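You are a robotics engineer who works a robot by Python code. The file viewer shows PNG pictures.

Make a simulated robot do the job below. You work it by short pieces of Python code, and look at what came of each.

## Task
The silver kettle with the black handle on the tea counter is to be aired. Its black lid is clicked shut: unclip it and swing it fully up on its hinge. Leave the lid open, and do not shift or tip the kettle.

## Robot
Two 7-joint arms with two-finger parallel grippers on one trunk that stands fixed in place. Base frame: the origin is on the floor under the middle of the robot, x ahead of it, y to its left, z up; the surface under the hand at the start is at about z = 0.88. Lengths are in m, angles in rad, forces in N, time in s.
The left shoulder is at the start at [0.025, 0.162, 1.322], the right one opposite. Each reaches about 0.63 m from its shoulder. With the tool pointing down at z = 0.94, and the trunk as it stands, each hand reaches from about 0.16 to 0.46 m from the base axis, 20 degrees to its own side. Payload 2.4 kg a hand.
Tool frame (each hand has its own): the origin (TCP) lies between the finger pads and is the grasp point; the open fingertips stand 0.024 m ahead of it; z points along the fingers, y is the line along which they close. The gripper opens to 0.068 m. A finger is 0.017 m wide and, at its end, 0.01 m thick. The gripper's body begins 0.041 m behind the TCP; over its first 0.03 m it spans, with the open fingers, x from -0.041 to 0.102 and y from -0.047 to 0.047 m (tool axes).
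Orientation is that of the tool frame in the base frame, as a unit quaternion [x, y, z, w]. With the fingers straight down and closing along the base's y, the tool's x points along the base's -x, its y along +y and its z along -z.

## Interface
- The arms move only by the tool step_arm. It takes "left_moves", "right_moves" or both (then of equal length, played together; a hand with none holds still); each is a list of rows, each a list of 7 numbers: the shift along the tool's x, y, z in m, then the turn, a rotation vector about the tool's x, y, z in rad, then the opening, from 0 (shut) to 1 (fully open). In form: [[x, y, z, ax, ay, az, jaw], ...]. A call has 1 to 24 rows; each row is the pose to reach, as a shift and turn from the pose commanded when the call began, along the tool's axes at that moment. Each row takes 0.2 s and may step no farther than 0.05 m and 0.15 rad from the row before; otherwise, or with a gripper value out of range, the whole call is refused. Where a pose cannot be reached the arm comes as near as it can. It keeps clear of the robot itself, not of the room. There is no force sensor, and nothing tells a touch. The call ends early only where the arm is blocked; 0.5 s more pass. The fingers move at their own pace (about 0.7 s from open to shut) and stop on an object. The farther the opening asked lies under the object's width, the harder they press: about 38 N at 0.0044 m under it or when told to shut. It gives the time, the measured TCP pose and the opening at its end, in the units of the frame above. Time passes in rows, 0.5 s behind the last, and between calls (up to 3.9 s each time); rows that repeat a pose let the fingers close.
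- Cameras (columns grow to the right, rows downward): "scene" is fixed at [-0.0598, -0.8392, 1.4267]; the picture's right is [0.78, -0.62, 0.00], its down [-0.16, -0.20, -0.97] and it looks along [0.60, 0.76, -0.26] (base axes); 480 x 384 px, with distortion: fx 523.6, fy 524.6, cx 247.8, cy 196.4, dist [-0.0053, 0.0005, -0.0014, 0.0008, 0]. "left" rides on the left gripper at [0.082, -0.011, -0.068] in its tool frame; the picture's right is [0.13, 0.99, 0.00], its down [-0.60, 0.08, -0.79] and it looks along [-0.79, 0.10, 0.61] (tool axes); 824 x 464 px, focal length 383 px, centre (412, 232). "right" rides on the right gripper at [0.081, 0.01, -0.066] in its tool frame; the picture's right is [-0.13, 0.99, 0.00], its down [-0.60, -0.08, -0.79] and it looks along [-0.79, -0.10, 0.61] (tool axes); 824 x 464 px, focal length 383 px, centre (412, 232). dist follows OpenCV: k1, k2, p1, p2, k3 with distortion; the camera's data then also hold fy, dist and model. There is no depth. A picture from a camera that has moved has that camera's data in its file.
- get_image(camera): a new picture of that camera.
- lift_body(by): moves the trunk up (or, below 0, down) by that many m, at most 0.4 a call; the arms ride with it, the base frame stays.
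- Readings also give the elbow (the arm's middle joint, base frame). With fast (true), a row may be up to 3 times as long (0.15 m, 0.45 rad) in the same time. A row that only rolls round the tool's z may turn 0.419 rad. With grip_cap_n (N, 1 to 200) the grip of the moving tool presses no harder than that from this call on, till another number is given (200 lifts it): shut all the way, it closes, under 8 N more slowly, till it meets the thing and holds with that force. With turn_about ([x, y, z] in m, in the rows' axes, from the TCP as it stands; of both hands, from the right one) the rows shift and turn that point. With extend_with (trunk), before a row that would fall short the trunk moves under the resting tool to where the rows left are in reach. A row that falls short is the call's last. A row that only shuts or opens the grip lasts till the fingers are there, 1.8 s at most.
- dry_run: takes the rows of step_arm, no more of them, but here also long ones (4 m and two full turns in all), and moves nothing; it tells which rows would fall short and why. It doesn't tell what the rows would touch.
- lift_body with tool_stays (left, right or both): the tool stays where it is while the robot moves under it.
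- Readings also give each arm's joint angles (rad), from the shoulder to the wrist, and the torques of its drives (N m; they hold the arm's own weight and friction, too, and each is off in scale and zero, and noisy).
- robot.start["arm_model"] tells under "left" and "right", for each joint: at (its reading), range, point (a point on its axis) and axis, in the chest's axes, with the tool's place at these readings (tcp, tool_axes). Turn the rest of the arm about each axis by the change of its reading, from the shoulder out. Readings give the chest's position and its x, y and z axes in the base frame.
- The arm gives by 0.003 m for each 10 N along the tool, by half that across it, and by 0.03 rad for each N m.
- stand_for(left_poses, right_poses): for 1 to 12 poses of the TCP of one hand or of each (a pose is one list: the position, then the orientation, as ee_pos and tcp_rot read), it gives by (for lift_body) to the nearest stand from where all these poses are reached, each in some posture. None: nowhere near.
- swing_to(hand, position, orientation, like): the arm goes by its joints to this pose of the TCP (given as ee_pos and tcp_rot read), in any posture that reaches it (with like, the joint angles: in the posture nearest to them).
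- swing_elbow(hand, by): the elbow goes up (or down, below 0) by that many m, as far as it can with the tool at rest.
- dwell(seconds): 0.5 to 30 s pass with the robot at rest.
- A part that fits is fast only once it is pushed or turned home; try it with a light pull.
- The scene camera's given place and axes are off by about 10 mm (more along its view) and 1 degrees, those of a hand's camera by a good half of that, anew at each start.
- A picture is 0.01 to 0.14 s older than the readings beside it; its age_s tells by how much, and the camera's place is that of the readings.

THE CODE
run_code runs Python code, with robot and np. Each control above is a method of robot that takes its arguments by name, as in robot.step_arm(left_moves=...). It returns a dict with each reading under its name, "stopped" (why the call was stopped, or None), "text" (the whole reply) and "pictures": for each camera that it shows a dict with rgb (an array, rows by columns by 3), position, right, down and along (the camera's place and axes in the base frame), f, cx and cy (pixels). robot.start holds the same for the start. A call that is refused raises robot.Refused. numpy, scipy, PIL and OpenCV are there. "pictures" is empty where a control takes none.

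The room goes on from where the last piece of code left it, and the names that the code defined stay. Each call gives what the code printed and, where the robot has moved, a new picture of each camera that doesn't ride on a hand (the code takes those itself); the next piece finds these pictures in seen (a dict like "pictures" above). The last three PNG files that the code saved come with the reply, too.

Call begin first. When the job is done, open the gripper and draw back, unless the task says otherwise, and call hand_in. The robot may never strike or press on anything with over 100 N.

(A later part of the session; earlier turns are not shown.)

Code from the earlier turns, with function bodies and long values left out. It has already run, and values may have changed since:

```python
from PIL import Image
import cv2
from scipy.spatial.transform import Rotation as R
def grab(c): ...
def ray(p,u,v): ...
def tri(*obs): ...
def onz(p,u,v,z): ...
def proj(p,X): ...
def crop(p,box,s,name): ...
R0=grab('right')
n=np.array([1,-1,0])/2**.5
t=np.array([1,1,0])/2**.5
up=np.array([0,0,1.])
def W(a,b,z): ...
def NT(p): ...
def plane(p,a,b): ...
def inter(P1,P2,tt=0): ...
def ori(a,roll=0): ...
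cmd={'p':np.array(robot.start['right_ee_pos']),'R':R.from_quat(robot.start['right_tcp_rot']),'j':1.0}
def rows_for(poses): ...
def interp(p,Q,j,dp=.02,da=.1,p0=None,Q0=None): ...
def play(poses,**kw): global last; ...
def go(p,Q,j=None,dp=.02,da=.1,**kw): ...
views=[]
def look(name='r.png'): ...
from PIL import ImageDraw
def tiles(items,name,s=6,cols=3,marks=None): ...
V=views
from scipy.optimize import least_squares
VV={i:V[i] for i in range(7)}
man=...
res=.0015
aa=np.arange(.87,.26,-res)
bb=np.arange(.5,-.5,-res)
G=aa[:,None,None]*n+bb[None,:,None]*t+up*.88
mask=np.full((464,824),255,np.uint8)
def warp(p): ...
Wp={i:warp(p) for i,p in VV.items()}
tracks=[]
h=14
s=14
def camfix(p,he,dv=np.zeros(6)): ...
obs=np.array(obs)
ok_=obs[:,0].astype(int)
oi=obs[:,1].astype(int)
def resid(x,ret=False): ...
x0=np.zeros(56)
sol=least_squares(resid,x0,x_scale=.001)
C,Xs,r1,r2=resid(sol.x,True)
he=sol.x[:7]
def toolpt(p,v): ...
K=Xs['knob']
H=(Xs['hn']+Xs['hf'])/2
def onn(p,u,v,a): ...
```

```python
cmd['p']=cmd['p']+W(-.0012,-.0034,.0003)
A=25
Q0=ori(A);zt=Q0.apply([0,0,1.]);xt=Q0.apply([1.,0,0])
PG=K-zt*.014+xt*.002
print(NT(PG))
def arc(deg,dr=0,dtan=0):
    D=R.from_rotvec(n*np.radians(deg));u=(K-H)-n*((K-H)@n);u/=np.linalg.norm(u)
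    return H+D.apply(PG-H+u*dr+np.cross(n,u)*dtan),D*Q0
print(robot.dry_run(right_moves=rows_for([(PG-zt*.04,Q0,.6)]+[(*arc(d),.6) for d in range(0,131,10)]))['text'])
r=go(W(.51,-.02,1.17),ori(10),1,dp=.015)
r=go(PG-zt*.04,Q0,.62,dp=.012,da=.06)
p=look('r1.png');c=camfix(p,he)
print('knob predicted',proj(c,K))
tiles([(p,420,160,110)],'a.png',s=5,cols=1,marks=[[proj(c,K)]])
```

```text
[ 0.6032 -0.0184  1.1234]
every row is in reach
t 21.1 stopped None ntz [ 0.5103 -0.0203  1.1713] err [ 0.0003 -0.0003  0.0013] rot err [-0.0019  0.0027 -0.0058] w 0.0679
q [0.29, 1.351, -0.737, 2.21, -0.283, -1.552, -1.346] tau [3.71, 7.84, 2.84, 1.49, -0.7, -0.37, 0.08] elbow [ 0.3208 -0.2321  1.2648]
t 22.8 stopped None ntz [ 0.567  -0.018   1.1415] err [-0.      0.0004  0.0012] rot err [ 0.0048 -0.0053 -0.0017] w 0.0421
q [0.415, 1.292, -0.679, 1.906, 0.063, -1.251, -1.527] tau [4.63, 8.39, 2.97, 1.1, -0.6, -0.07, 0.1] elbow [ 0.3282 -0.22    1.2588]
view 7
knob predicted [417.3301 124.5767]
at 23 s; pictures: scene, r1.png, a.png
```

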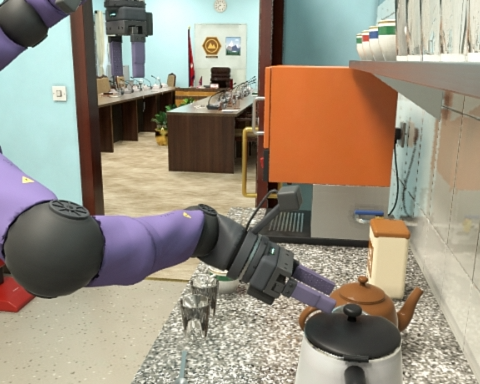

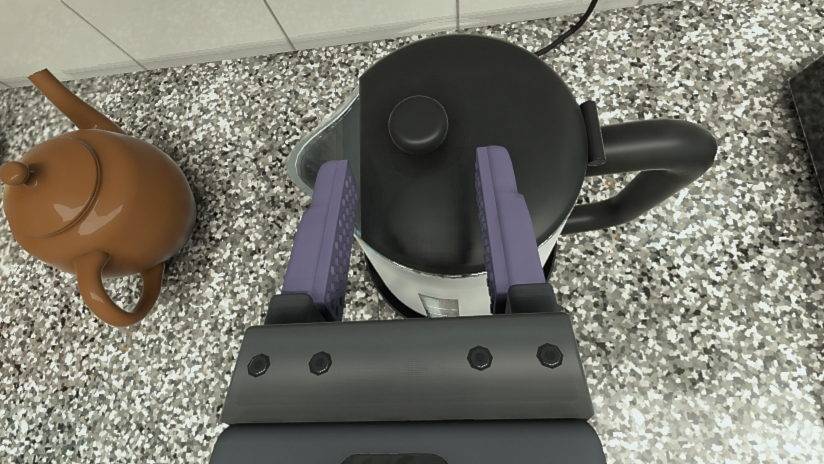

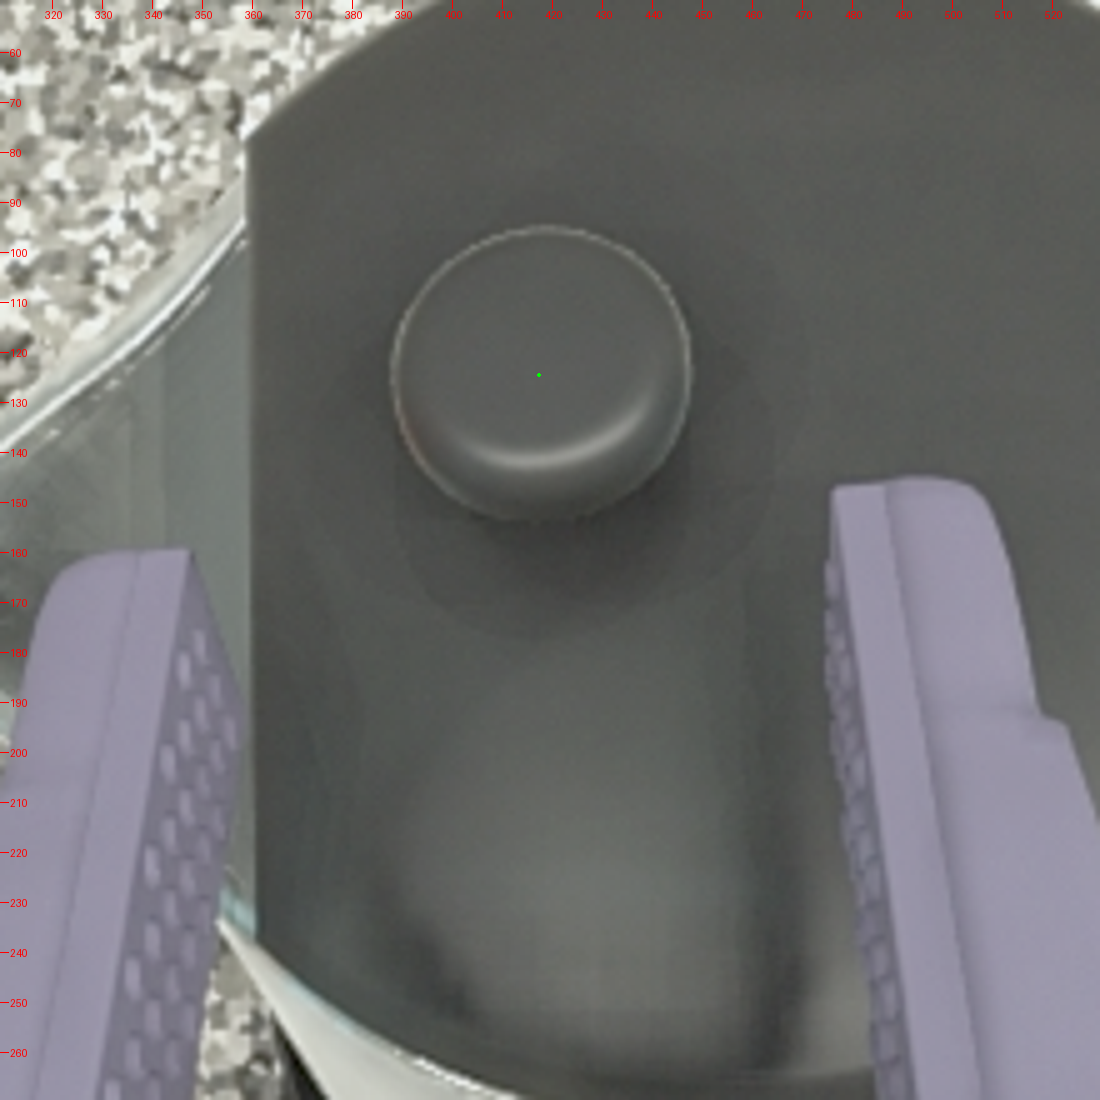

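```python
Sref=grab('scene')
r=go(PG-zt*.015,Q0,.55,dp=.006)
r=go(PG,Q0,.44,dp=.004)
p=look('r1.png');c=camfix(p,he)
S=grab('scene')
tiles([(p,415,175,70),(S,345,312,70)],'a.png',s=6,cols=2,marks=[[proj(c,K)],[]])
print('knob in tool',R.from_quat(p['rot']).inv().apply(K-p['tcp']))
```

```text
t 24.2 stopped None ntz [ 0.5891 -0.0176  1.1306] err [-0.0006  0.0008  0.0009] rot err [-0.0024 -0.0023 -0.0001] w 0.037
q [0.457, 1.229, -0.688, 1.758, 0.052, -1.159, -1.585] tau [5.48, 8.47, 3.2, 1.4, -0.56, -0.04, 0.08] elbow [ 0.3292 -0.2122  1.2452]
t 25.5 stopped None ntz [ 0.6037 -0.0179  1.1236] err [0.0004 0.0005 0.0002] rot err [-0.0021 -0.0004 -0.002 ] w 0.0299
q [0.485, 1.189, -0.693, 1.665, 0.045, -1.1, -1.616] tau [5.48, 8.55, 3.29, 1.6, -0.54, -0.05, 0.07] elbow [ 0.3302 -0.2028  1.2389]
view 8
knob in tool [-0.0024  0.0004  0.0137]
at 25 s; pictures: scene, r1.png, a.png
```

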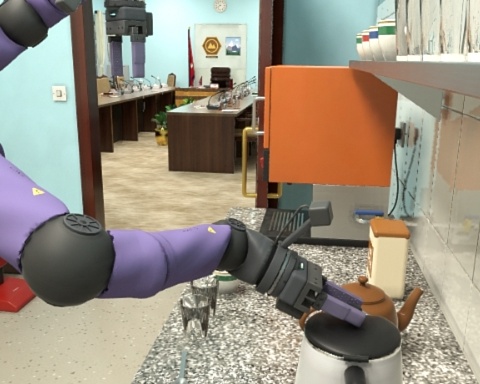

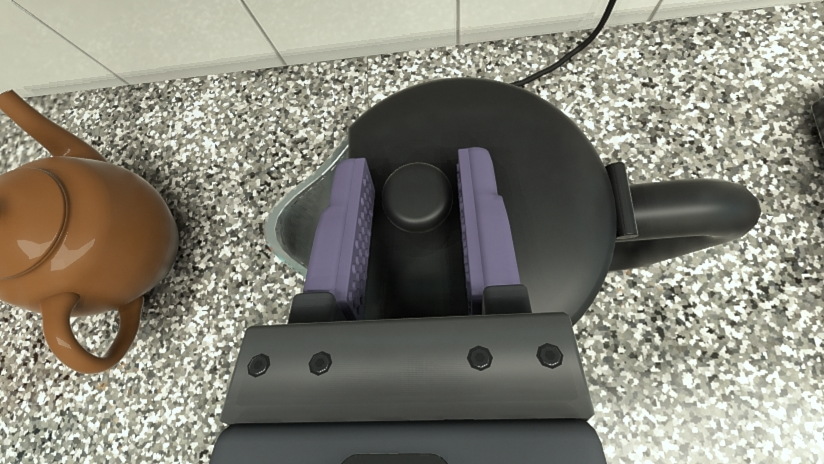

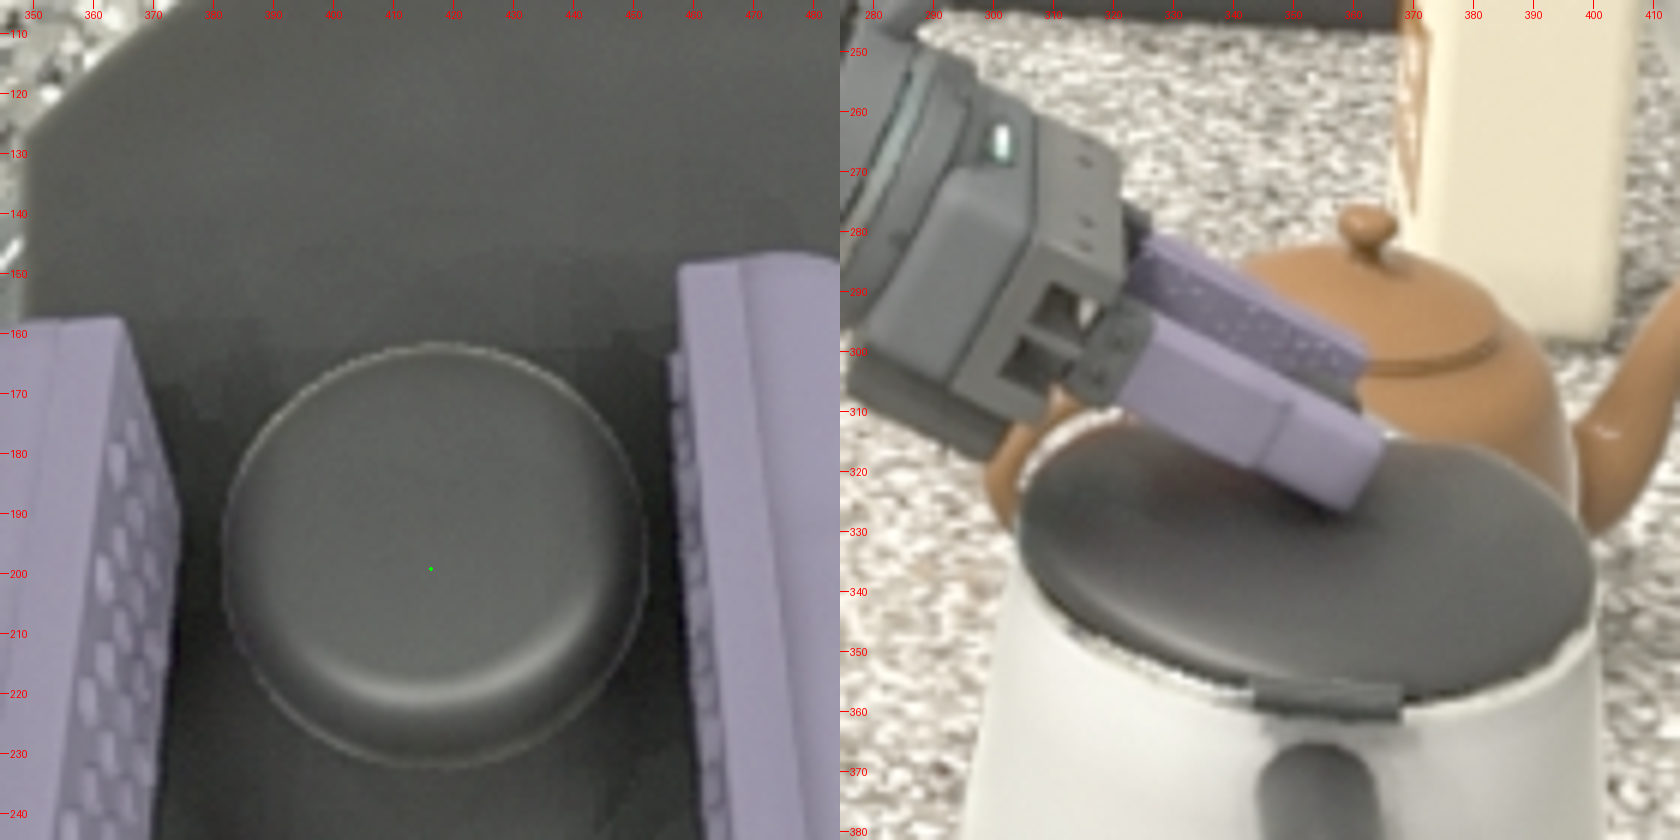

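```python
def gray(p): return cv2.GaussianBlur(cv2.cvtColor(p['rgb'],cv2.COLOR_RGB2GRAY).astype('f4'),(0,0),.7)
def shift(a,b,box,s=4):
    x0,y0,x1,y1=box;T=gray(a)[y0:y1,x0:x1];g=gray(b)
    def f(d):
        M=np.array([[1,0,x0+d[0]],[0,1,y0+d[1]]],'f4')
        from scipy.ndimage import map_coordinates
        yy,xx=np.mgrid[y0:y1,x0:x1]
        P=map_coordinates(g,[yy+d[1],xx+d[0]],order=1,mode='nearest')
        return ((P-P.mean())/P.std()-(T-T.mean())/T.std()).ravel()
    return least_squares(f,[0.01,0.01],diff_step=None,x_scale=1).x
def kshift(S): return shift(Sref,S,(340,362,370,379)).round(2)
def step(deg,dr=0,dtan=0,j=0,d0=None,rate=1.,**kw):
    d0=state['deg'];k=int(max(1,np.ceil(abs(deg-d0)/rate)))
    ps=[]
    for i in range(1,k+1):
        f=i/k;p_,Q_=arc(d0+(deg-d0)*f,state['dr']+(dr-state['dr'])*f,state['dtan']+(dtan-state['dtan'])*f);ps.append((p_+off,Q_,j))
    r=play(ps,**kw);state.update(deg=deg,dr=dr,dtan=dtan)
    S=grab('scene');print('deg',deg,'kettle shift px',kshift(S));return S
state=dict(deg=0,dr=0,dtan=0);off=W(0,-.0005,0)
S=step(0,j=.44)
S=step(0,j=0,grip_cap_n=15)
p=look('r1.png')
tiles([(p,415,175,70),(S,345,312,70)],'a.png',s=6,cols=2)
```

```text
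t 25.7 stopped None ntz [ 0.6036 -0.018   1.1236] err [0.0003 0.0009 0.0002] rot err [-0.0021 -0.0004 -0.002 ] w 0.0299
q [0.485, 1.189, -0.693, 1.665, 0.045, -1.1, -1.616] tau [5.84, 7.64, 3.23, 0.78, -0.52, -0.02, 0.04] elbow [ 0.3302 -0.2028  1.2389]
deg 0 kettle shift px [-0. -0.]
t 26.7 stopped None ntz [ 0.6046 -0.0184  1.1245] err [0.0013 0.0005 0.0011] rot err [-0.0014 -0.0019 -0.0016] w 0.0231
q [0.483, 1.19, -0.693, 1.663, 0.044, -1.096, -1.613] tau [5.9, 6.91, 2.96, 0.9, -0.43, 0.03, 0.07] elbow [ 0.3302 -0.2028  1.2389]
deg 0 kettle shift px [0.01 0.  ]
view 9
at 27 s; pictures: scene, r1.png, a.png
```

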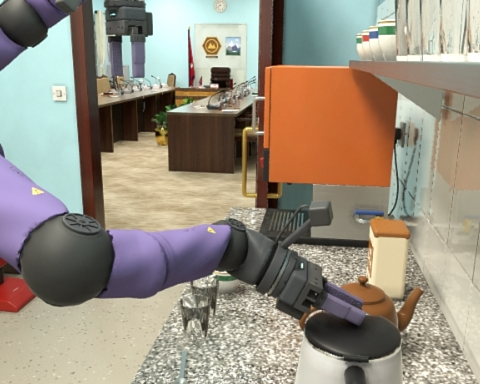

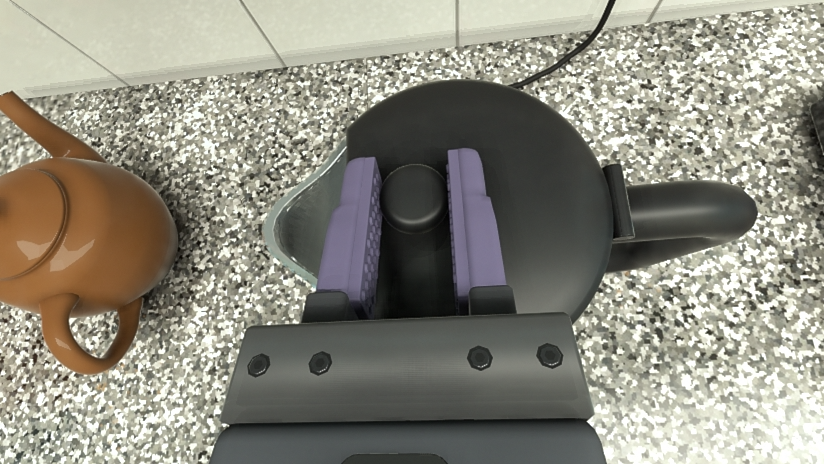

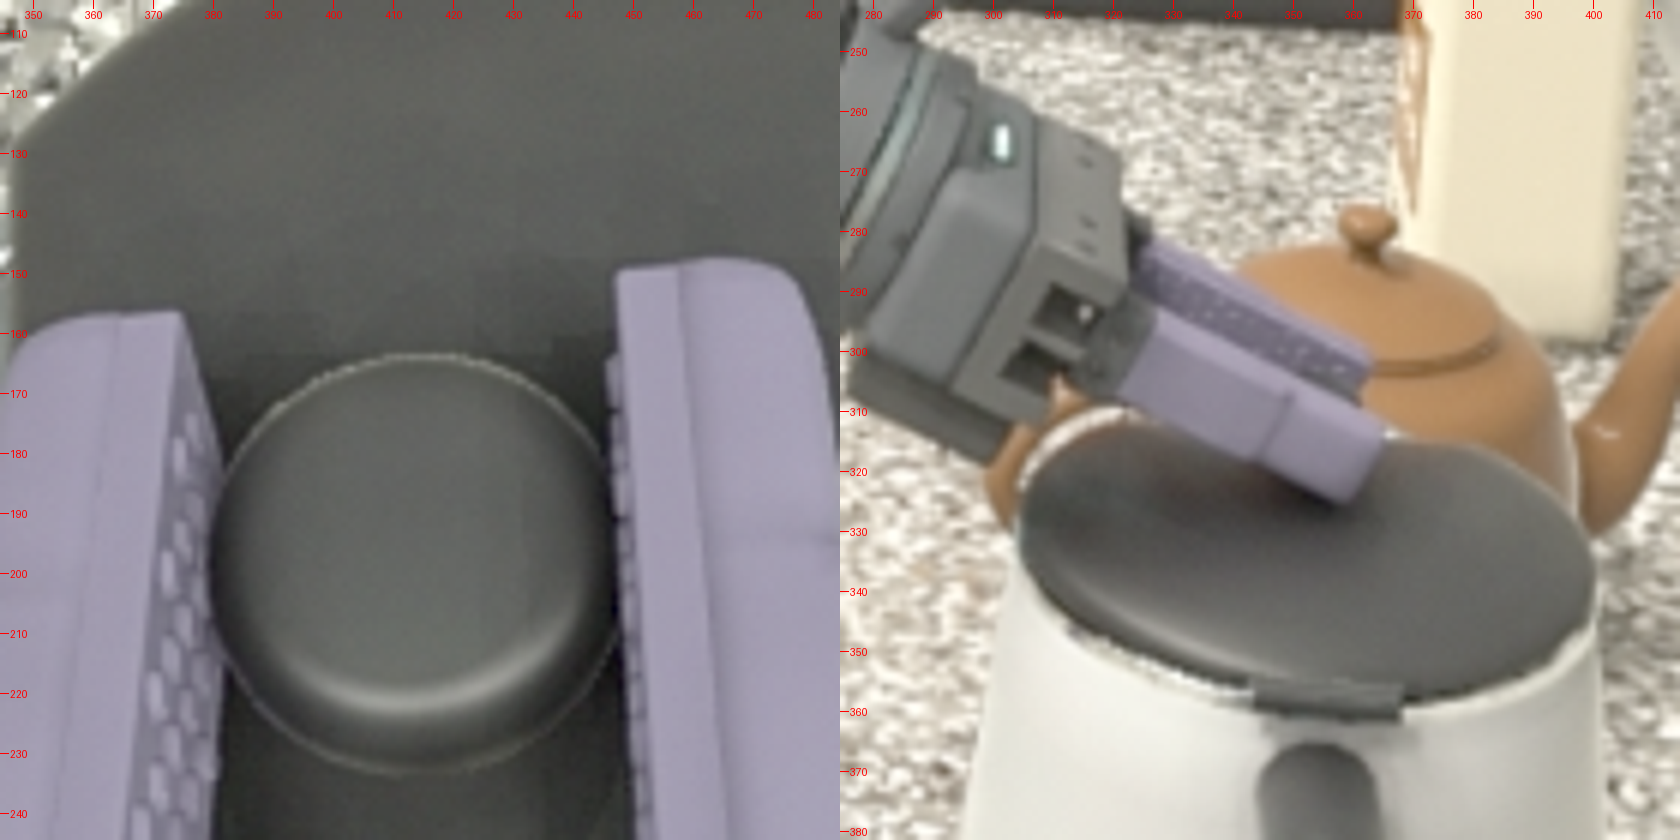

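```python
for d in (1,2,3,4,5,6):
    S=step(d)
    if np.abs(kshift(S)).max()>1.0: break
p=look('r1.png')
tiles([(Sref,350,314,70),(S,350,314,70)],'a.png',s=6,cols=2)
```

```text
t 27.2 stopped None ntz [ 0.6039 -0.0202  1.1257] err [ 0.0006 -0.0008  0.001 ] rot err [-0.0045  0.0011 -0.0021] w 0.0231
q [0.48, 1.197, -0.688, 1.667, 0.052, -1.089, -1.604] tau [6.37, 7.95, 3.37, 1.5, -0.39, 0.13, 0.12] elbow [ 0.3311 -0.2062  1.2387]
deg 1 kettle shift px [-0.01 -0.01]
t 27.9 stopped None ntz [ 0.6037 -0.0197  1.1264] err [0.0004 0.0002 0.0004] rot err [-0.0033 -0.002  -0.0018] w 0.0231
q [0.471, 1.204, -0.681, 1.674, 0.051, -1.082, -1.583] tau [6.59, 7.64, 3.64, 1.8, -0.72, 0.31, 0.05] elbow [ 0.3304 -0.2051  1.243 ]
deg 2 kettle shift px [ 0.01 -0.05]
t 28.3 stopped None ntz [ 0.6038 -0.0209  1.1285] err [ 0.0006 -0.0003  0.0013] rot err [-0.0067 -0.001  -0.0003] w 0.0231
q [0.466, 1.211, -0.675, 1.677, 0.059, -1.072, -1.573] tau [6.63, 8.29, 3.5, 1.83, -0.47, 0.31, 0.09] elbow [ 0.3313 -0.207   1.2449]
deg 3 kettle shift px [-0.02 -0.01]
t 29.0 stopped None ntz [ 0.6044 -0.0211  1.1293] err [ 0.0011 -0.      0.0008] rot err [-0.0016 -0.0005 -0.004 ] w 0.0231
q [0.457, 1.22, -0.667, 1.682, 0.063, -1.061, -1.552] tau [6.6, 6.89, 3.24, 1.49, -0.42, 0.43, 0.14] elbow [ 0.3314 -0.2098  1.2436]
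deg 4 kettle shift px [ 0.01 -0.06]
t 29.7 stopped None ntz [ 0.6034 -0.0216  1.1295] err [ 0.0001  0.0002 -0.0002] rot err [-0.0014 -0.001  -0.0033] w 0.0231
q [0.449, 1.229, -0.661, 1.689, 0.063, -1.052, -1.531] tau [5.75, 7.77, 3.54, 1.38, -0.64, 0.61, 0.09] elbow [ 0.3316 -0.2109  1.2501]
deg 5 kettle shift px [ 0.01 -0.06]
t 30.1 stopped None ntz [ 0.6044 -0.0231  1.1314] err [ 0.0011 -0.0007  0.0004] rot err [-0.0049 -0.0011 -0.0051] w 0.0231
q [0.445, 1.236, -0.656, 1.691, 0.072, -1.044, -1.52] tau [6.33, 8.32, 3.48, 1.67, -0.41, 0.38, 0.11] elbow [ 0.3276 -0.2145  1.2488]
deg 6 kettle shift px [ 0.02 -0.06]
view 10
at 30 s; pictures: scene, r1.png, a.png
```

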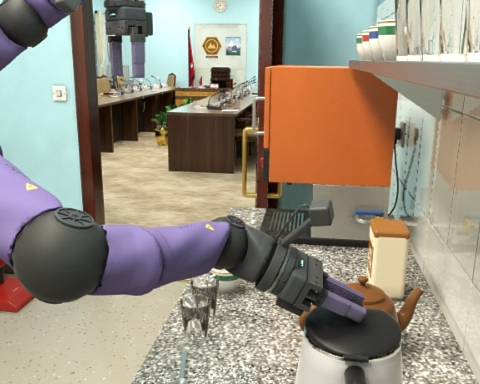

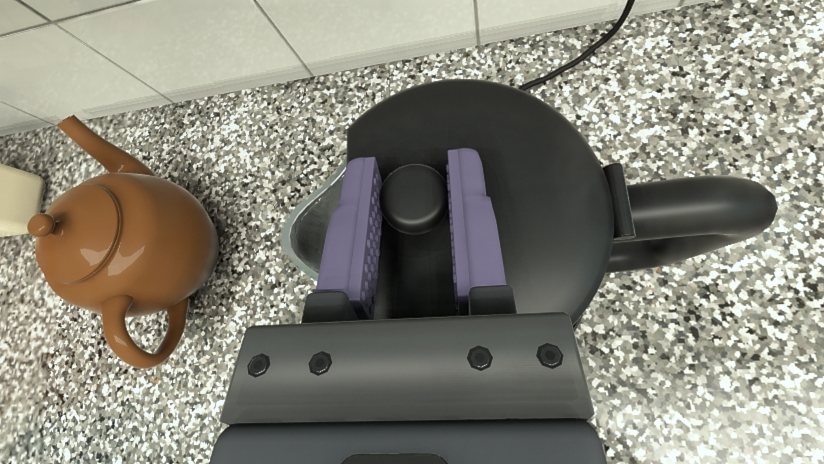

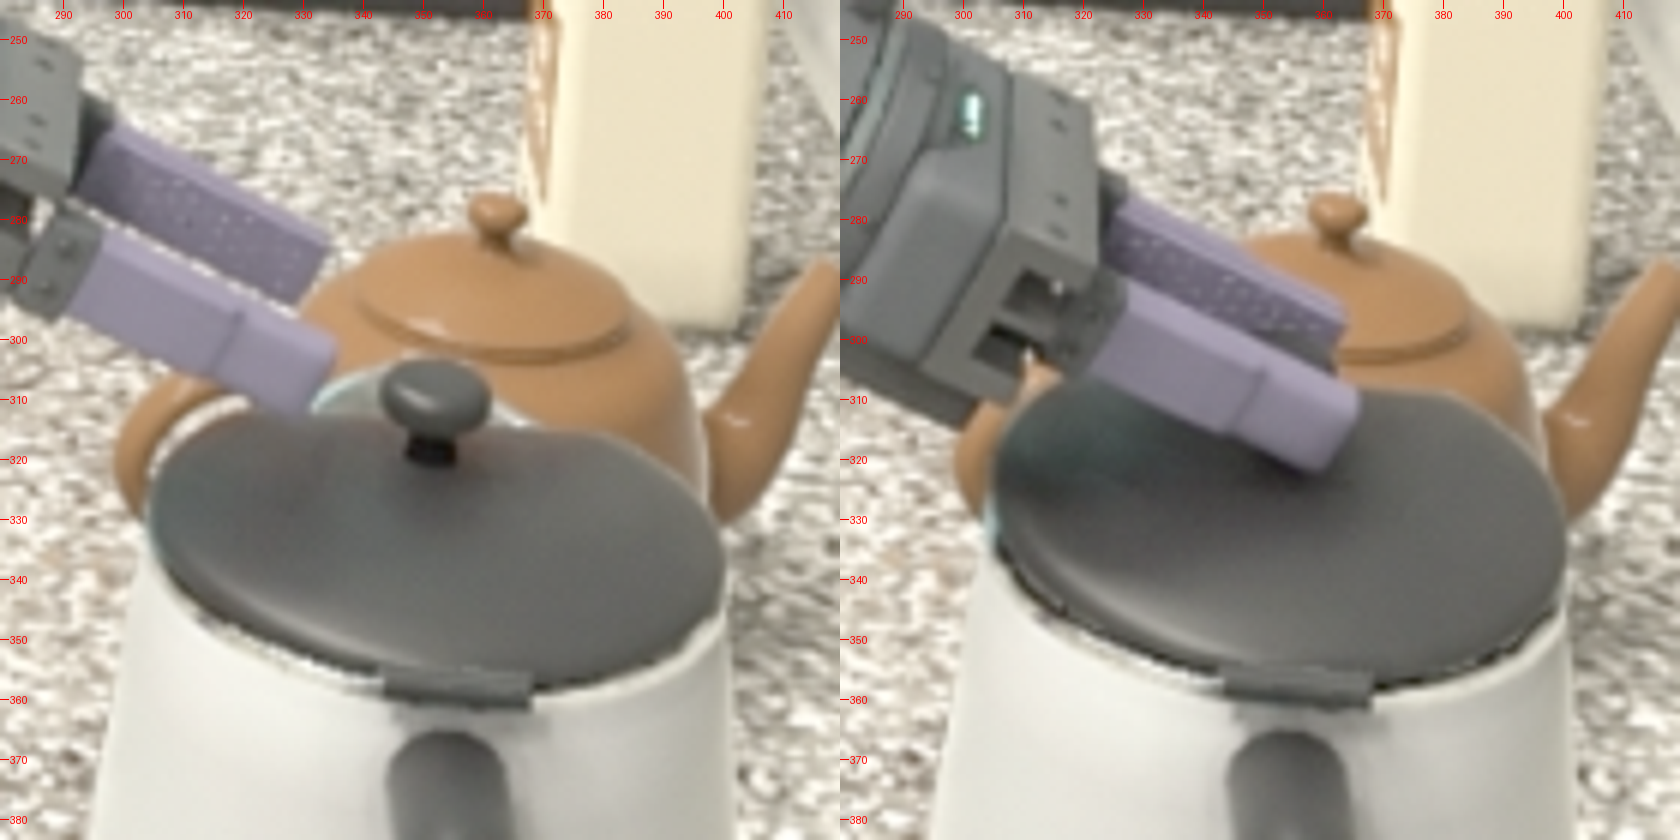

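```python
for d in (8,10,13,16,20,25,30,35,40,45):
    S=step(d,rate=1.3)
    if np.abs(kshift(S)).max()>0.8: break
p=look('r1.png')
tiles([(Sref,350,314,70),(S,350,314,70)],'a.png',s=6,cols=2)
```

```text
t 30.9 stopped None ntz [ 0.6038 -0.0244  1.1352] err [ 0.0006 -0.0006  0.0018] rot err [-0.0008 -0.0009  0.0008] w 0.0231
q [0.428, 1.255, -0.642, 1.702, 0.08, -1.021, -1.482] tau [5.98, 8.46, 3.72, 1.8, -0.52, 0.4, 0.09] elbow [ 0.3288 -0.2164  1.2514]
deg 8 kettle shift px [ 0.01 -0.1 ]
t 31.7 stopped None ntz [ 0.6042 -0.0245  1.1366] err [0.001  0.0006 0.0008] rot err [-0.0019  0.0033 -0.0029] w 0.0231
q [0.414, 1.272, -0.63, 1.71, 0.089, -1.002, -1.447] tau [6.65, 7.79, 3.4, 0.79, -0.63, 0.21, 0.04] elbow [ 0.3281 -0.2198  1.2571]
deg 10 kettle shift px [ 0.02 -0.08]
t 32.5 stopped None ntz [ 0.6037 -0.0272  1.1405] err [0.0004 0.0003 0.0013] rot err [ 0.0018 -0.0005 -0.0022] w 0.0231
q [0.382, 1.302, -0.611, 1.723, 0.091, -0.965, -1.377] tau [6.02, 9.33, 4.04, 1.0, -0.88, 0.0, 0.01] elbow [ 0.3277 -0.2241  1.2594]
deg 13 kettle shift px [ 0.05 -0.1 ]
t 33.3 stopped None ntz [ 0.6034 -0.0294  1.1426] err [ 0.0002  0.0005 -0.    ] rot err [ 0.0028  0.0022 -0.0008] w 0.0231
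q [0.354, 1.333, -0.595, 1.733, 0.099, -0.929, -1.314] tau [5.82, 9.4, 3.83, 0.17, -0.77, -0.41, 0.02] elbow [ 0.328  -0.2278  1.2652]
deg 16 kettle shift px [ 0.06 -0.05]
t 34.4 stopped None ntz [ 0.6037 -0.0333  1.1471] err [0.0004 0.0002 0.0002] rot err [-0.002   0.0013 -0.0007] w 0.0231
q [0.316, 1.37, -0.572, 1.744, 0.098, -0.881, -1.223] tau [5.88, 8.85, 3.5, 0.91, -0.58, -0.06, 0.07] elbow [ 0.3245 -0.2333  1.2742]
deg 20 kettle shift px [ 0.07 -0.13]
t 35.6 stopped None ntz [ 0.6039 -0.0367  1.1527] err [0.0007 0.0017 0.0009] rot err [-0.0007  0.0029 -0.0034] w 0.0231
q [0.26, 1.424, -0.548, 1.754, 0.082, -0.817, -1.082] tau [5.34, 10.48, 3.93, -0.08, -0.6, -0.36, 0.01] elbow [ 0.3204 -0.2394  1.2834]
deg 25 kettle shift px [ 0.07 -0.14]
t 37.2 stopped None ntz [ 0.6042 -0.0443  1.1572] err [ 0.0009 -0.0006  0.0009] rot err [-0.0032 -0.0012 -0.0024] w 0.0231
q [0.202, 1.48, -0.532, 1.763, 0.04, -0.759, -0.918] tau [5.57, 9.66, 3.55, -0.69, -0.42, -0.17, 0.04] elbow [ 0.3215 -0.2432  1.2952]
deg 30 kettle shift px [ 0.07 -0.13]
t 38.7 stopped None ntz [ 0.6035 -0.0487  1.1609] err [0.0003 0.0006 0.0005] rot err [ 0.0004 -0.0044 -0.0001] w 0.0231
q [0.14, 1.546, -0.531, 1.768, -0.044, -0.702, -0.698] tau [3.39, 10.24, 2.78, -0.65, -0.26, -0.46, 0.04] elbow [ 0.3183 -0.2481  1.3087]
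deg 35 kettle shift px [-0.01 -0.07]
t 39.8 stopped None ntz [ 0.6032 -0.0556  1.1647] err [-0.0001 -0.0003  0.0008] rot err [ 0.0041 -0.0037 -0.0025] w 0.0231
q [0.106, 1.614, -0.565, 1.775, -0.147, -0.661, -0.45] tau [2.29, 9.44, 1.95, -0.05, 0.1, -0.27, 0.08] elbow [ 0.3203 -0.2493  1.3215]
deg 40 kettle shift px [-0.2   0.03]
t 41.0 stopped None ntz [ 0.6027 -0.0625  1.1678] err [-0.0005 -0.0009  0.0009] rot err [ 0.0016 -0.0014 -0.0027] w 0.0231
q [0.11, 1.665, -0.625, 1.773, -0.267, -0.63, -0.209] tau [3.09, 9.72, 1.66, -1.05, -0.02, -0.29, 0.05] elbow [ 0.3182 -0.2544  1.3344]
deg 45 kettle shift px [-0.42  0.07]
view 11
at 41 s; pictures: scene, r1.png, a.png
```

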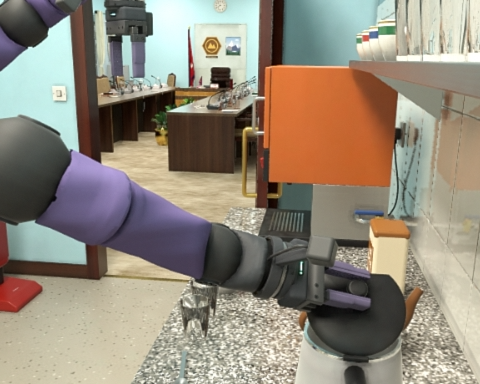

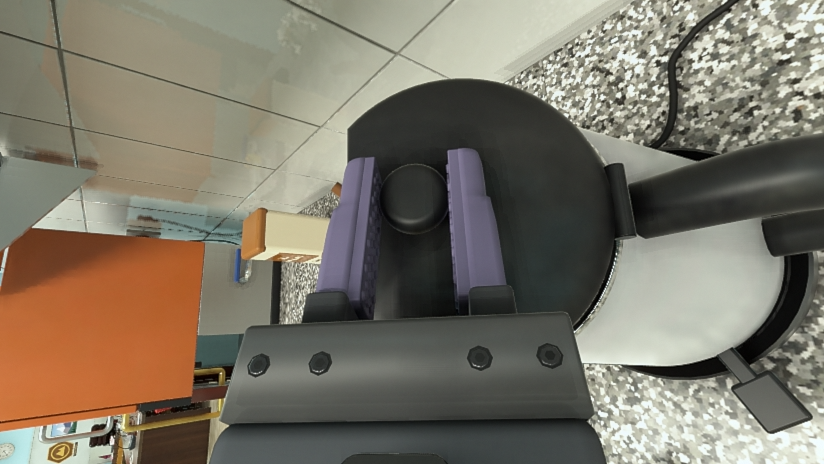

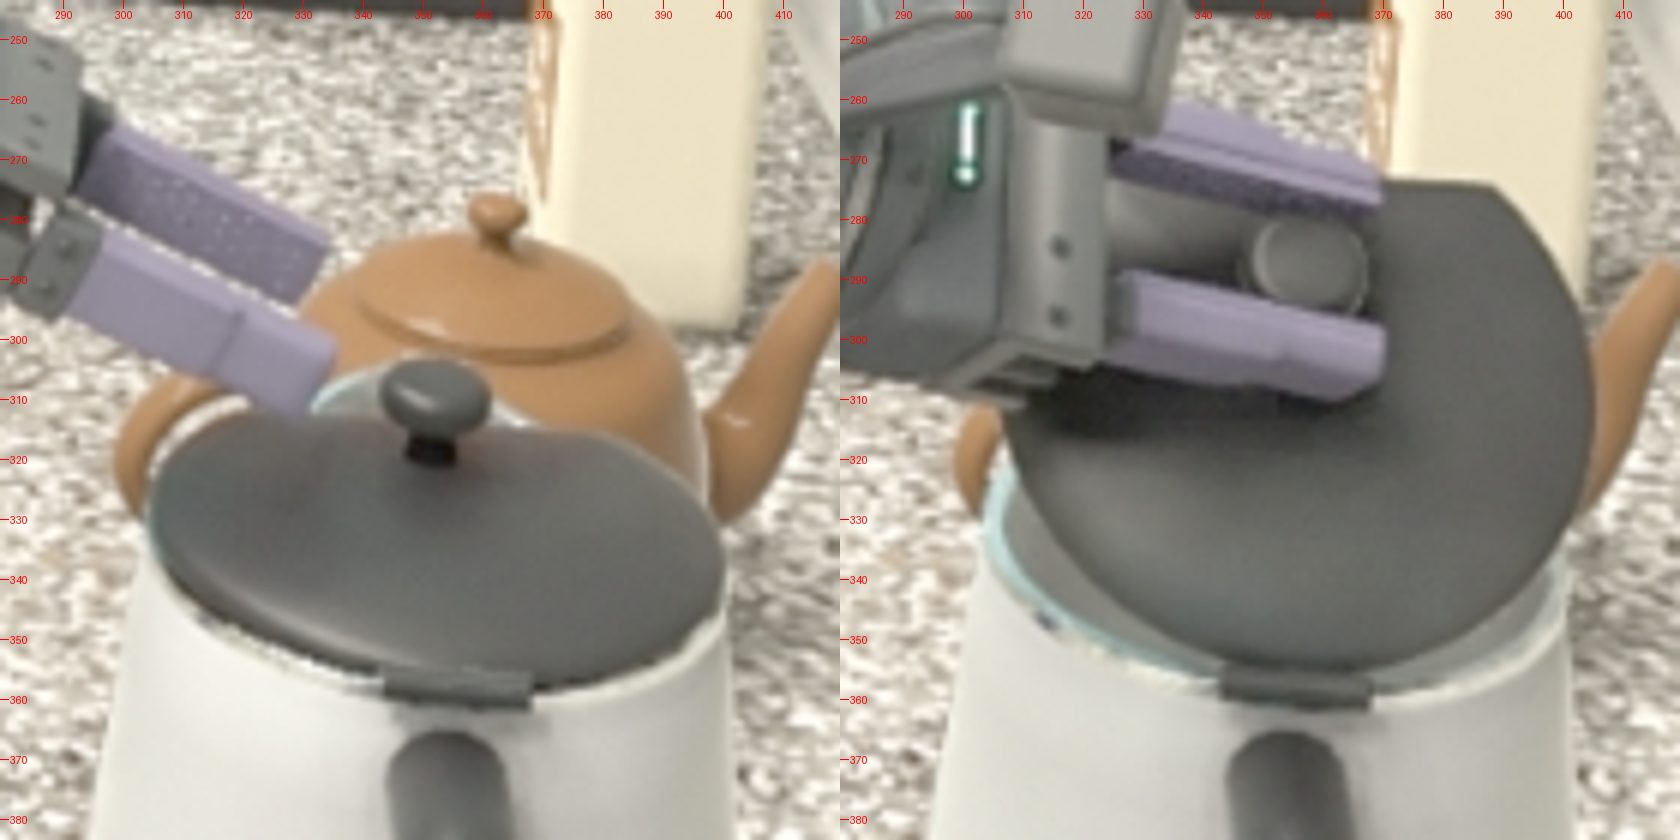

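```python
off=off+W(.0005,0,0)
S=step(45,grip_cap_n=4)
robot.dwell(seconds=.5)
Href=grab('right')
def hand_track():
    p=grab('right')
    print('   knob',shift(Href,p,(392,160,438,238)).round(2),'lid corner',shift(Href,p,(340,112,365,150)).round(2),'hinge',shift(Href,p,(612,222,636,244)).round(2),'edge',shift(Sref,grab('scene'),(393,362,403,380)).round(2))
hand_track()
for d in (50,55,60,64,68,72):
    S=step(d,rate=1.2);hand_track()
    if np.abs(kshift(S)).max()>0.9: break
p=look('r1.png')
tiles([(Sref,350,314,70),(S,350,314,70)],'a.png',s=6,cols=2)
```

```text
t 41.5 stopped None ntz [ 0.6029 -0.0627  1.1679] err [-0.0008 -0.0011  0.001 ] rot err [ 0.0057 -0.0017  0.0021] w 0.0235
q [0.11, 1.663, -0.623, 1.768, -0.265, -0.625, -0.213] tau [2.98, 8.95, 2.62, -1.12, -0.02, -0.59, -0.01] elbow [ 0.3155 -0.2523  1.3313]
deg 45 kettle shift px [-0.32  0.06]
   knob [-0.02 -0.01] lid corner [-0.    0.01] hinge [0.   0.01] edge [0. 0.]
t 43.3 stopped None ntz [ 0.6046 -0.0697  1.1712] err [ 0.0008 -0.0016  0.0019] rot err [-0.0022 -0.0009 -0.0036] w 0.0237
q [0.133, 1.696, -0.689, 1.761, -0.38, -0.609, 0.003] tau [3.59, 9.96, 2.81, -1.49, -0.03, -0.75, -0.02] elbow [ 0.3161 -0.2515  1.342 ]
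deg 50 kettle shift px [-0.37  0.08]
   knob [ 0.07 -0.09] lid corner [-0.78 -0.34] hinge [-1.59 -0.33] edge [ 0.01 -0.  ]
t 44.7 stopped None ntz [ 0.6031 -0.0735  1.173 ] err [-0.0007  0.0013  0.0018] rot err [ 0.0037  0.0026 -0.0034] w 0.0237
q [0.162, 1.717, -0.763, 1.749, -0.518, -0.606, 0.232] tau [3.1, 10.16, 1.93, -1.25, 0.01, -0.49, 0.01] elbow [ 0.3128 -0.2552  1.3439]
deg 55 kettle shift px [-0.55  0.1 ]
   knob [ 0.15 -0.4 ] lid corner [-0.11  0.19] hinge [ 0.21 -1.26] edge [-0.  0.]
t 45.9 stopped None ntz [ 0.6044 -0.0836  1.174 ] err [ 0.0007 -0.0019  0.0015] rot err [-0.0037 -0.0074  0.0001] w 0.0237
q [0.192, 1.73, -0.833, 1.731, -0.658, -0.621, 0.447] tau [1.81, 7.97, 1.76, -1.16, 0.17, 0.11, 0.01] elbow [ 0.3107 -0.2563  1.3456]
deg 60 kettle shift px [-0.71  0.06]
   knob [ 0.23 -0.44] lid corner [-0.13 -0.28] hinge [-0.96  1.4 ] edge [-0.  0.]
t 47.0 stopped None ntz [ 0.6035 -0.0878  1.1743] err [-0.0002 -0.0006  0.0012] rot err [-0.0024  0.0003 -0.0019] w 0.0237
q [0.209, 1.74, -0.878, 1.719, -0.747, -0.634, 0.606] tau [2.74, 9.96, 1.66, -1.04, 0.1, -0.28, 0.01] elbow [ 0.3103 -0.2583  1.3477]
deg 64 kettle shift px [-0.86  0.05]
   knob [-0.07 -0.78] lid corner [-0.77 -0.34] hinge [0.13 0.03] edge [-0.07  0.  ]
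t 48.2 stopped None ntz [ 0.6039 -0.0921  1.1744] err [0.0001 0.0007 0.0012] rot err [ 0.0012 -0.0009 -0.0028] w 0.0237
q [0.222, 1.74, -0.92, 1.7, -0.836, -0.66, 0.757] tau [2.55, 8.16, 1.78, -1.25, 0.01, 0.05, 0.05] elbow [ 0.3081 -0.2592  1.3476]
deg 68 kettle shift px [-1.25 -0.13]
   knob [-0.31 -1.  ] lid corner [-0.7  -0.49] hinge [ 0.39 -0.33] edge [-0.12  0.  ]
view 12
at 48 s; pictures: scene, r1.png, a.png
```

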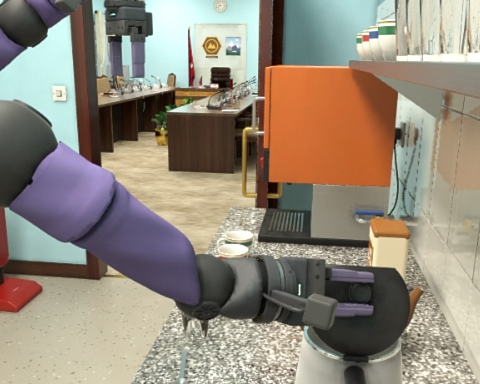

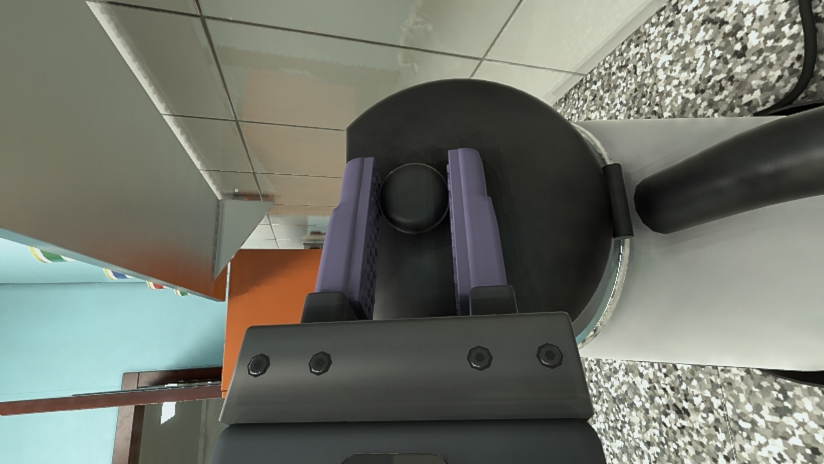

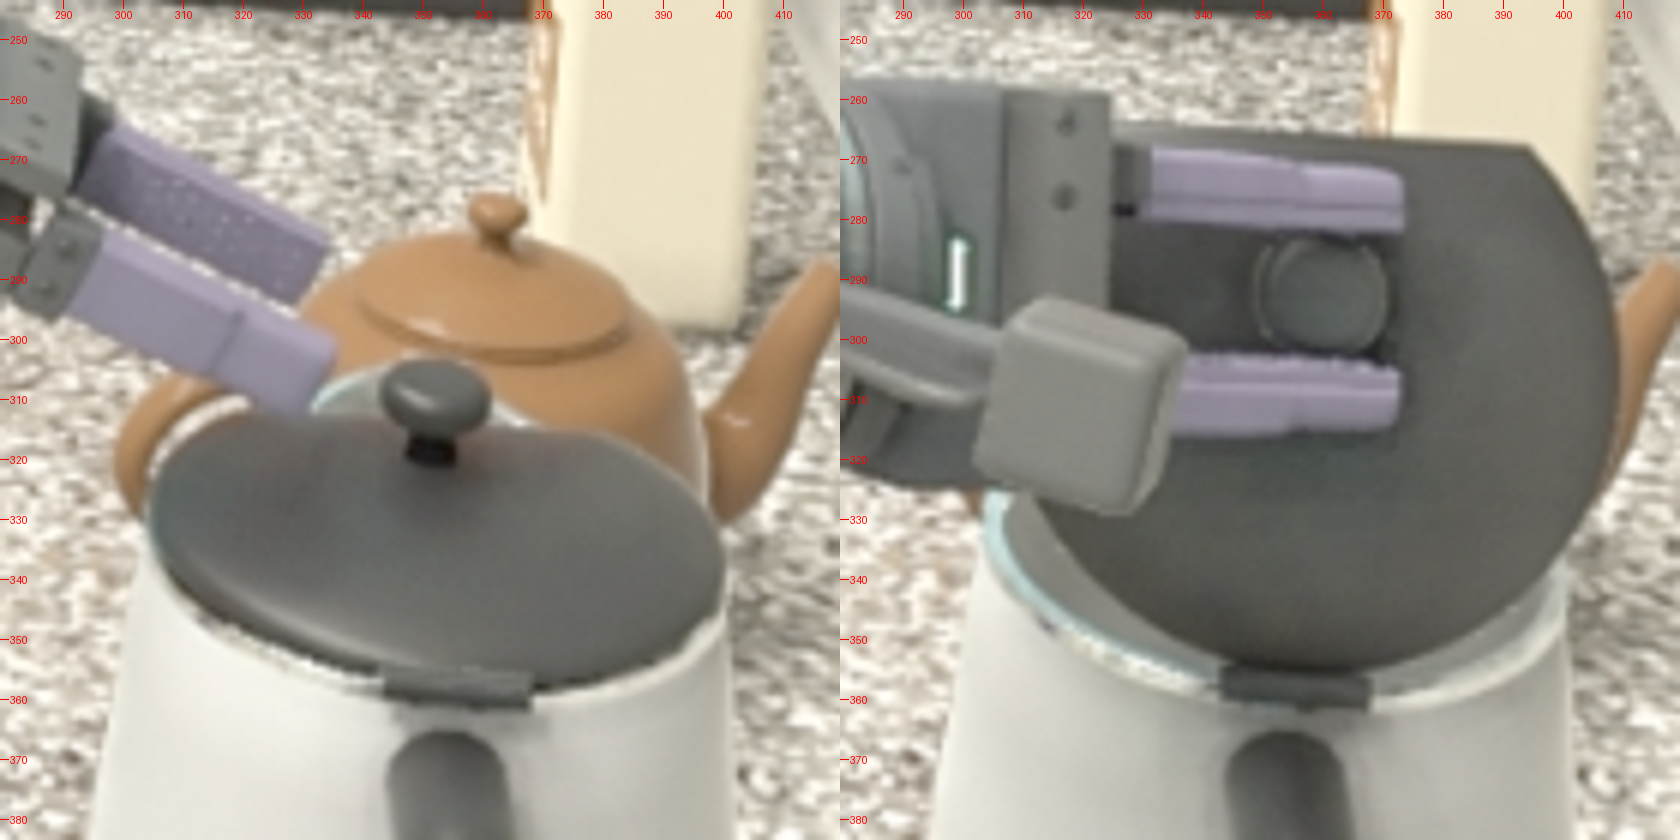

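```python
off=off+W(.001,0,-.0003)
for d in (70,73,76,79,82,85,88):
    S=step(d,rate=1.0);hand_track()
    k=kshift(S)
    if abs(k[0])>1.6 or abs(k[1])>.6: break
p=look('r1.png')
tiles([(Sref,350,314,70),(S,350,314,70)],'a.png',s=6,cols=2)
```

```text
t 48.9 stopped None ntz [ 0.6039 -0.096   1.1732] err [-0.0008 -0.0005  0.0003] rot err [ 0.0043  0.0001 -0.0008] w 0.0237
q [0.227, 1.733, -0.934, 1.684, -0.88, -0.67, 0.831] tau [2.09, 9.63, 1.43, -1.64, 0.06, -0.06, 0.0] elbow [ 0.3106 -0.2601  1.3459]
deg 70 kettle shift px [-1.32 -0.2 ]
   knob [-0.49 -1.06] lid corner [-0.03 -0.53] hinge [ 0.33 -0.73] edge [-0.  0.]
t 49.8 stopped None ntz [ 0.6034 -0.1006  1.1747] err [-0.0014 -0.001   0.0021] rot err [ 0.0009 -0.0025  0.001 ] w 0.0237
q [0.23, 1.733, -0.96, 1.665, -0.939, -0.691, 0.937] tau [2.71, 8.35, 1.71, -1.47, 0.13, -0.07, 0.04] elbow [ 0.3077 -0.2567  1.3457]
deg 73 kettle shift px [-1.53 -0.28]
   knob [-0.55 -1.  ] lid corner [-0.57 -0.65] hinge [ 0.24 -0.48] edge [-0.  0.]
t 50.7 stopped None ntz [ 0.6037 -0.1049  1.1738] err [-0.0011 -0.0011  0.0016] rot err [ 0.0007 -0.0021 -0.0032] w 0.0237
q [0.232, 1.73, -0.981, 1.651, -0.984, -0.721, 1.031] tau [1.73, 9.86, 1.56, -1.83, 0.01, -0.2, 0.04] elbow [ 0.3089 -0.2594  1.3421]
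deg 76 kettle shift px [-1.56  0.16]
   knob [-0.35 -1.  ] lid corner [-0.56 -0.18] hinge [0.29 0.08] edge [-0.    0.01]
t 51.7 stopped None ntz [ 0.6032 -0.1085  1.1734] err [-0.0016 -0.0005  0.0019] rot err [ 0.0003 -0.0026 -0.0041] w 0.0237
q [0.232, 1.724, -1.002, 1.632, -1.031, -0.749, 1.126] tau [1.78, 8.8, 1.8, -1.55, -0.07, -0.24, 0.0] elbow [ 0.3113 -0.2606  1.3445]
deg 79 kettle shift px [-1.58  0.22]
   knob [-0.12 -0.93] lid corner [-1.   -0.37] hinge [0.23 0.13] edge [0.   0.01]
t 52.6 stopped None ntz [ 0.6039 -0.113   1.1725] err [-0.0009 -0.001   0.0019] rot err [-0.0042 -0.0006 -0.0016] w 0.0237
q [0.23, 1.717, -1.018, 1.613, -1.068, -0.777, 1.208] tau [2.01, 8.81, 1.82, -1.85, 0.14, -0.03, 0.08] elbow [ 0.308  -0.2595  1.3391]
deg 82 kettle shift px [-1.61  0.28]
   knob [ 0.   -1.03] lid corner [-0.84 -0.36] hinge [ 0.37 -0.71] edge [0.   0.01]
view 13
at 53 s; pictures: scene, r1.png, a.png
```

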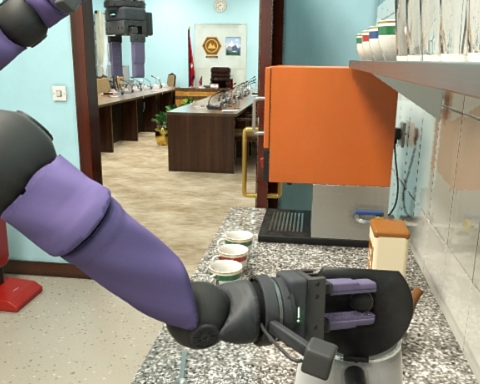

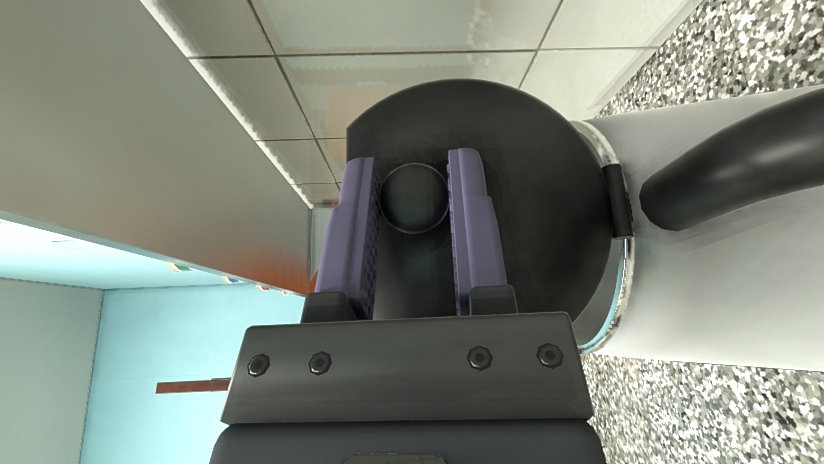

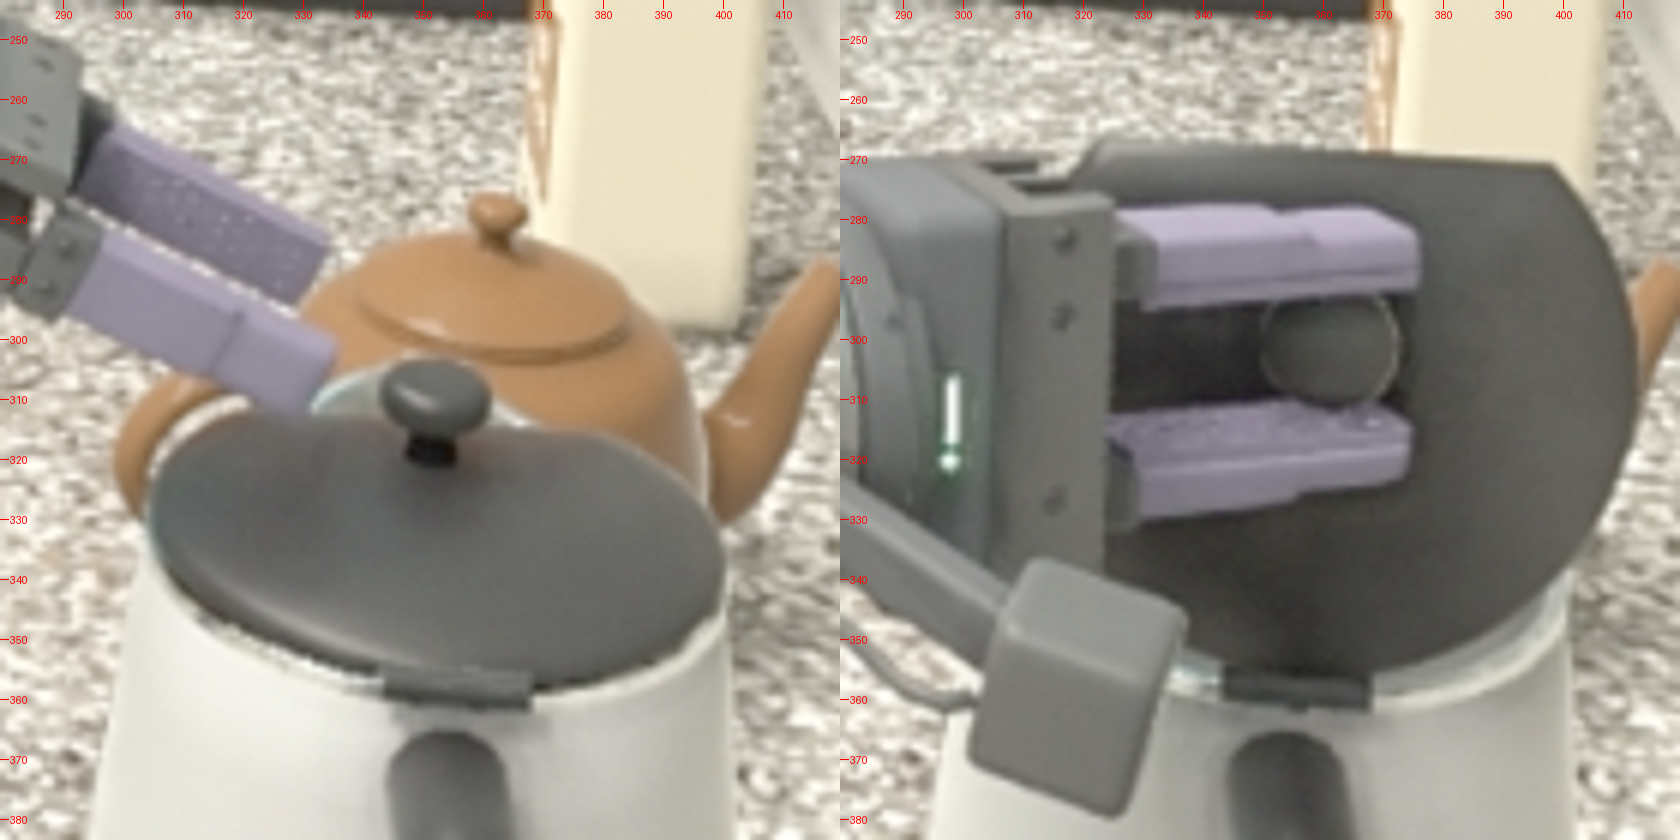

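```python
off=off+W(.001,0,-.0005)
kprev=kshift(S)
def hand_track():
    p=grab('right');a=shift(Href,p,(392,160,438,238)).round(2);b=shift(Href,p,(340,112,365,150)).round(2)
    print('   knob',a,'lid corner',b,'hinge',shift(Href,p,(612,222,636,244)).round(2));return a,b
for d in (84,86,88,90,92,94,96,98,100):
    S=step(d,rate=1.0);a,b=hand_track()
    k=kshift(S)
    if abs(k[0])>2.5 or abs(k[1]-kprev[1])>.6 or np.abs(b).max()>2.5: break
p=look('r1.png')
tiles([(Sref,350,314,70),(S,350,314,70)],'a.png',s=6,cols=2)
```

```text
t 53.4 stopped None ntz [ 0.6037 -0.1153  1.1716] err [-0.002  -0.0006  0.0022] rot err [-0.0026 -0.0053  0.0041] w 0.0237
q [0.229, 1.703, -1.026, 1.58, -1.114, -0.792, 1.281] tau [0.72, 8.63, 0.9, -3.24, 0.53, 0.4, 0.07] elbow [ 0.31   -0.2605  1.3362]
deg 84 kettle shift px [-1.19  0.54]
   knob [-0.17 -0.94] lid corner [ 1.35 -0.35] hinge [ 0.26 -0.73]
t 54.0 stopped None ntz [ 0.6052 -0.117   1.1707] err [-0.0005  0.0003  0.0021] rot err [-0.0024 -0.0102  0.0005] w 0.0237
q [0.227, 1.695, -1.035, 1.567, -1.127, -0.82, 1.325] tau [0.55, 9.79, 0.6, -2.36, 0.64, 0.32, 0.08] elbow [ 0.3097 -0.2572  1.3364]
deg 86 kettle shift px [-0.57  0.99]
   knob [-0.   -0.63] lid corner [3.83 0.6 ] hinge [0.44 0.82]
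view 14
at 54 s; pictures: scene, r1.png, a.png
```

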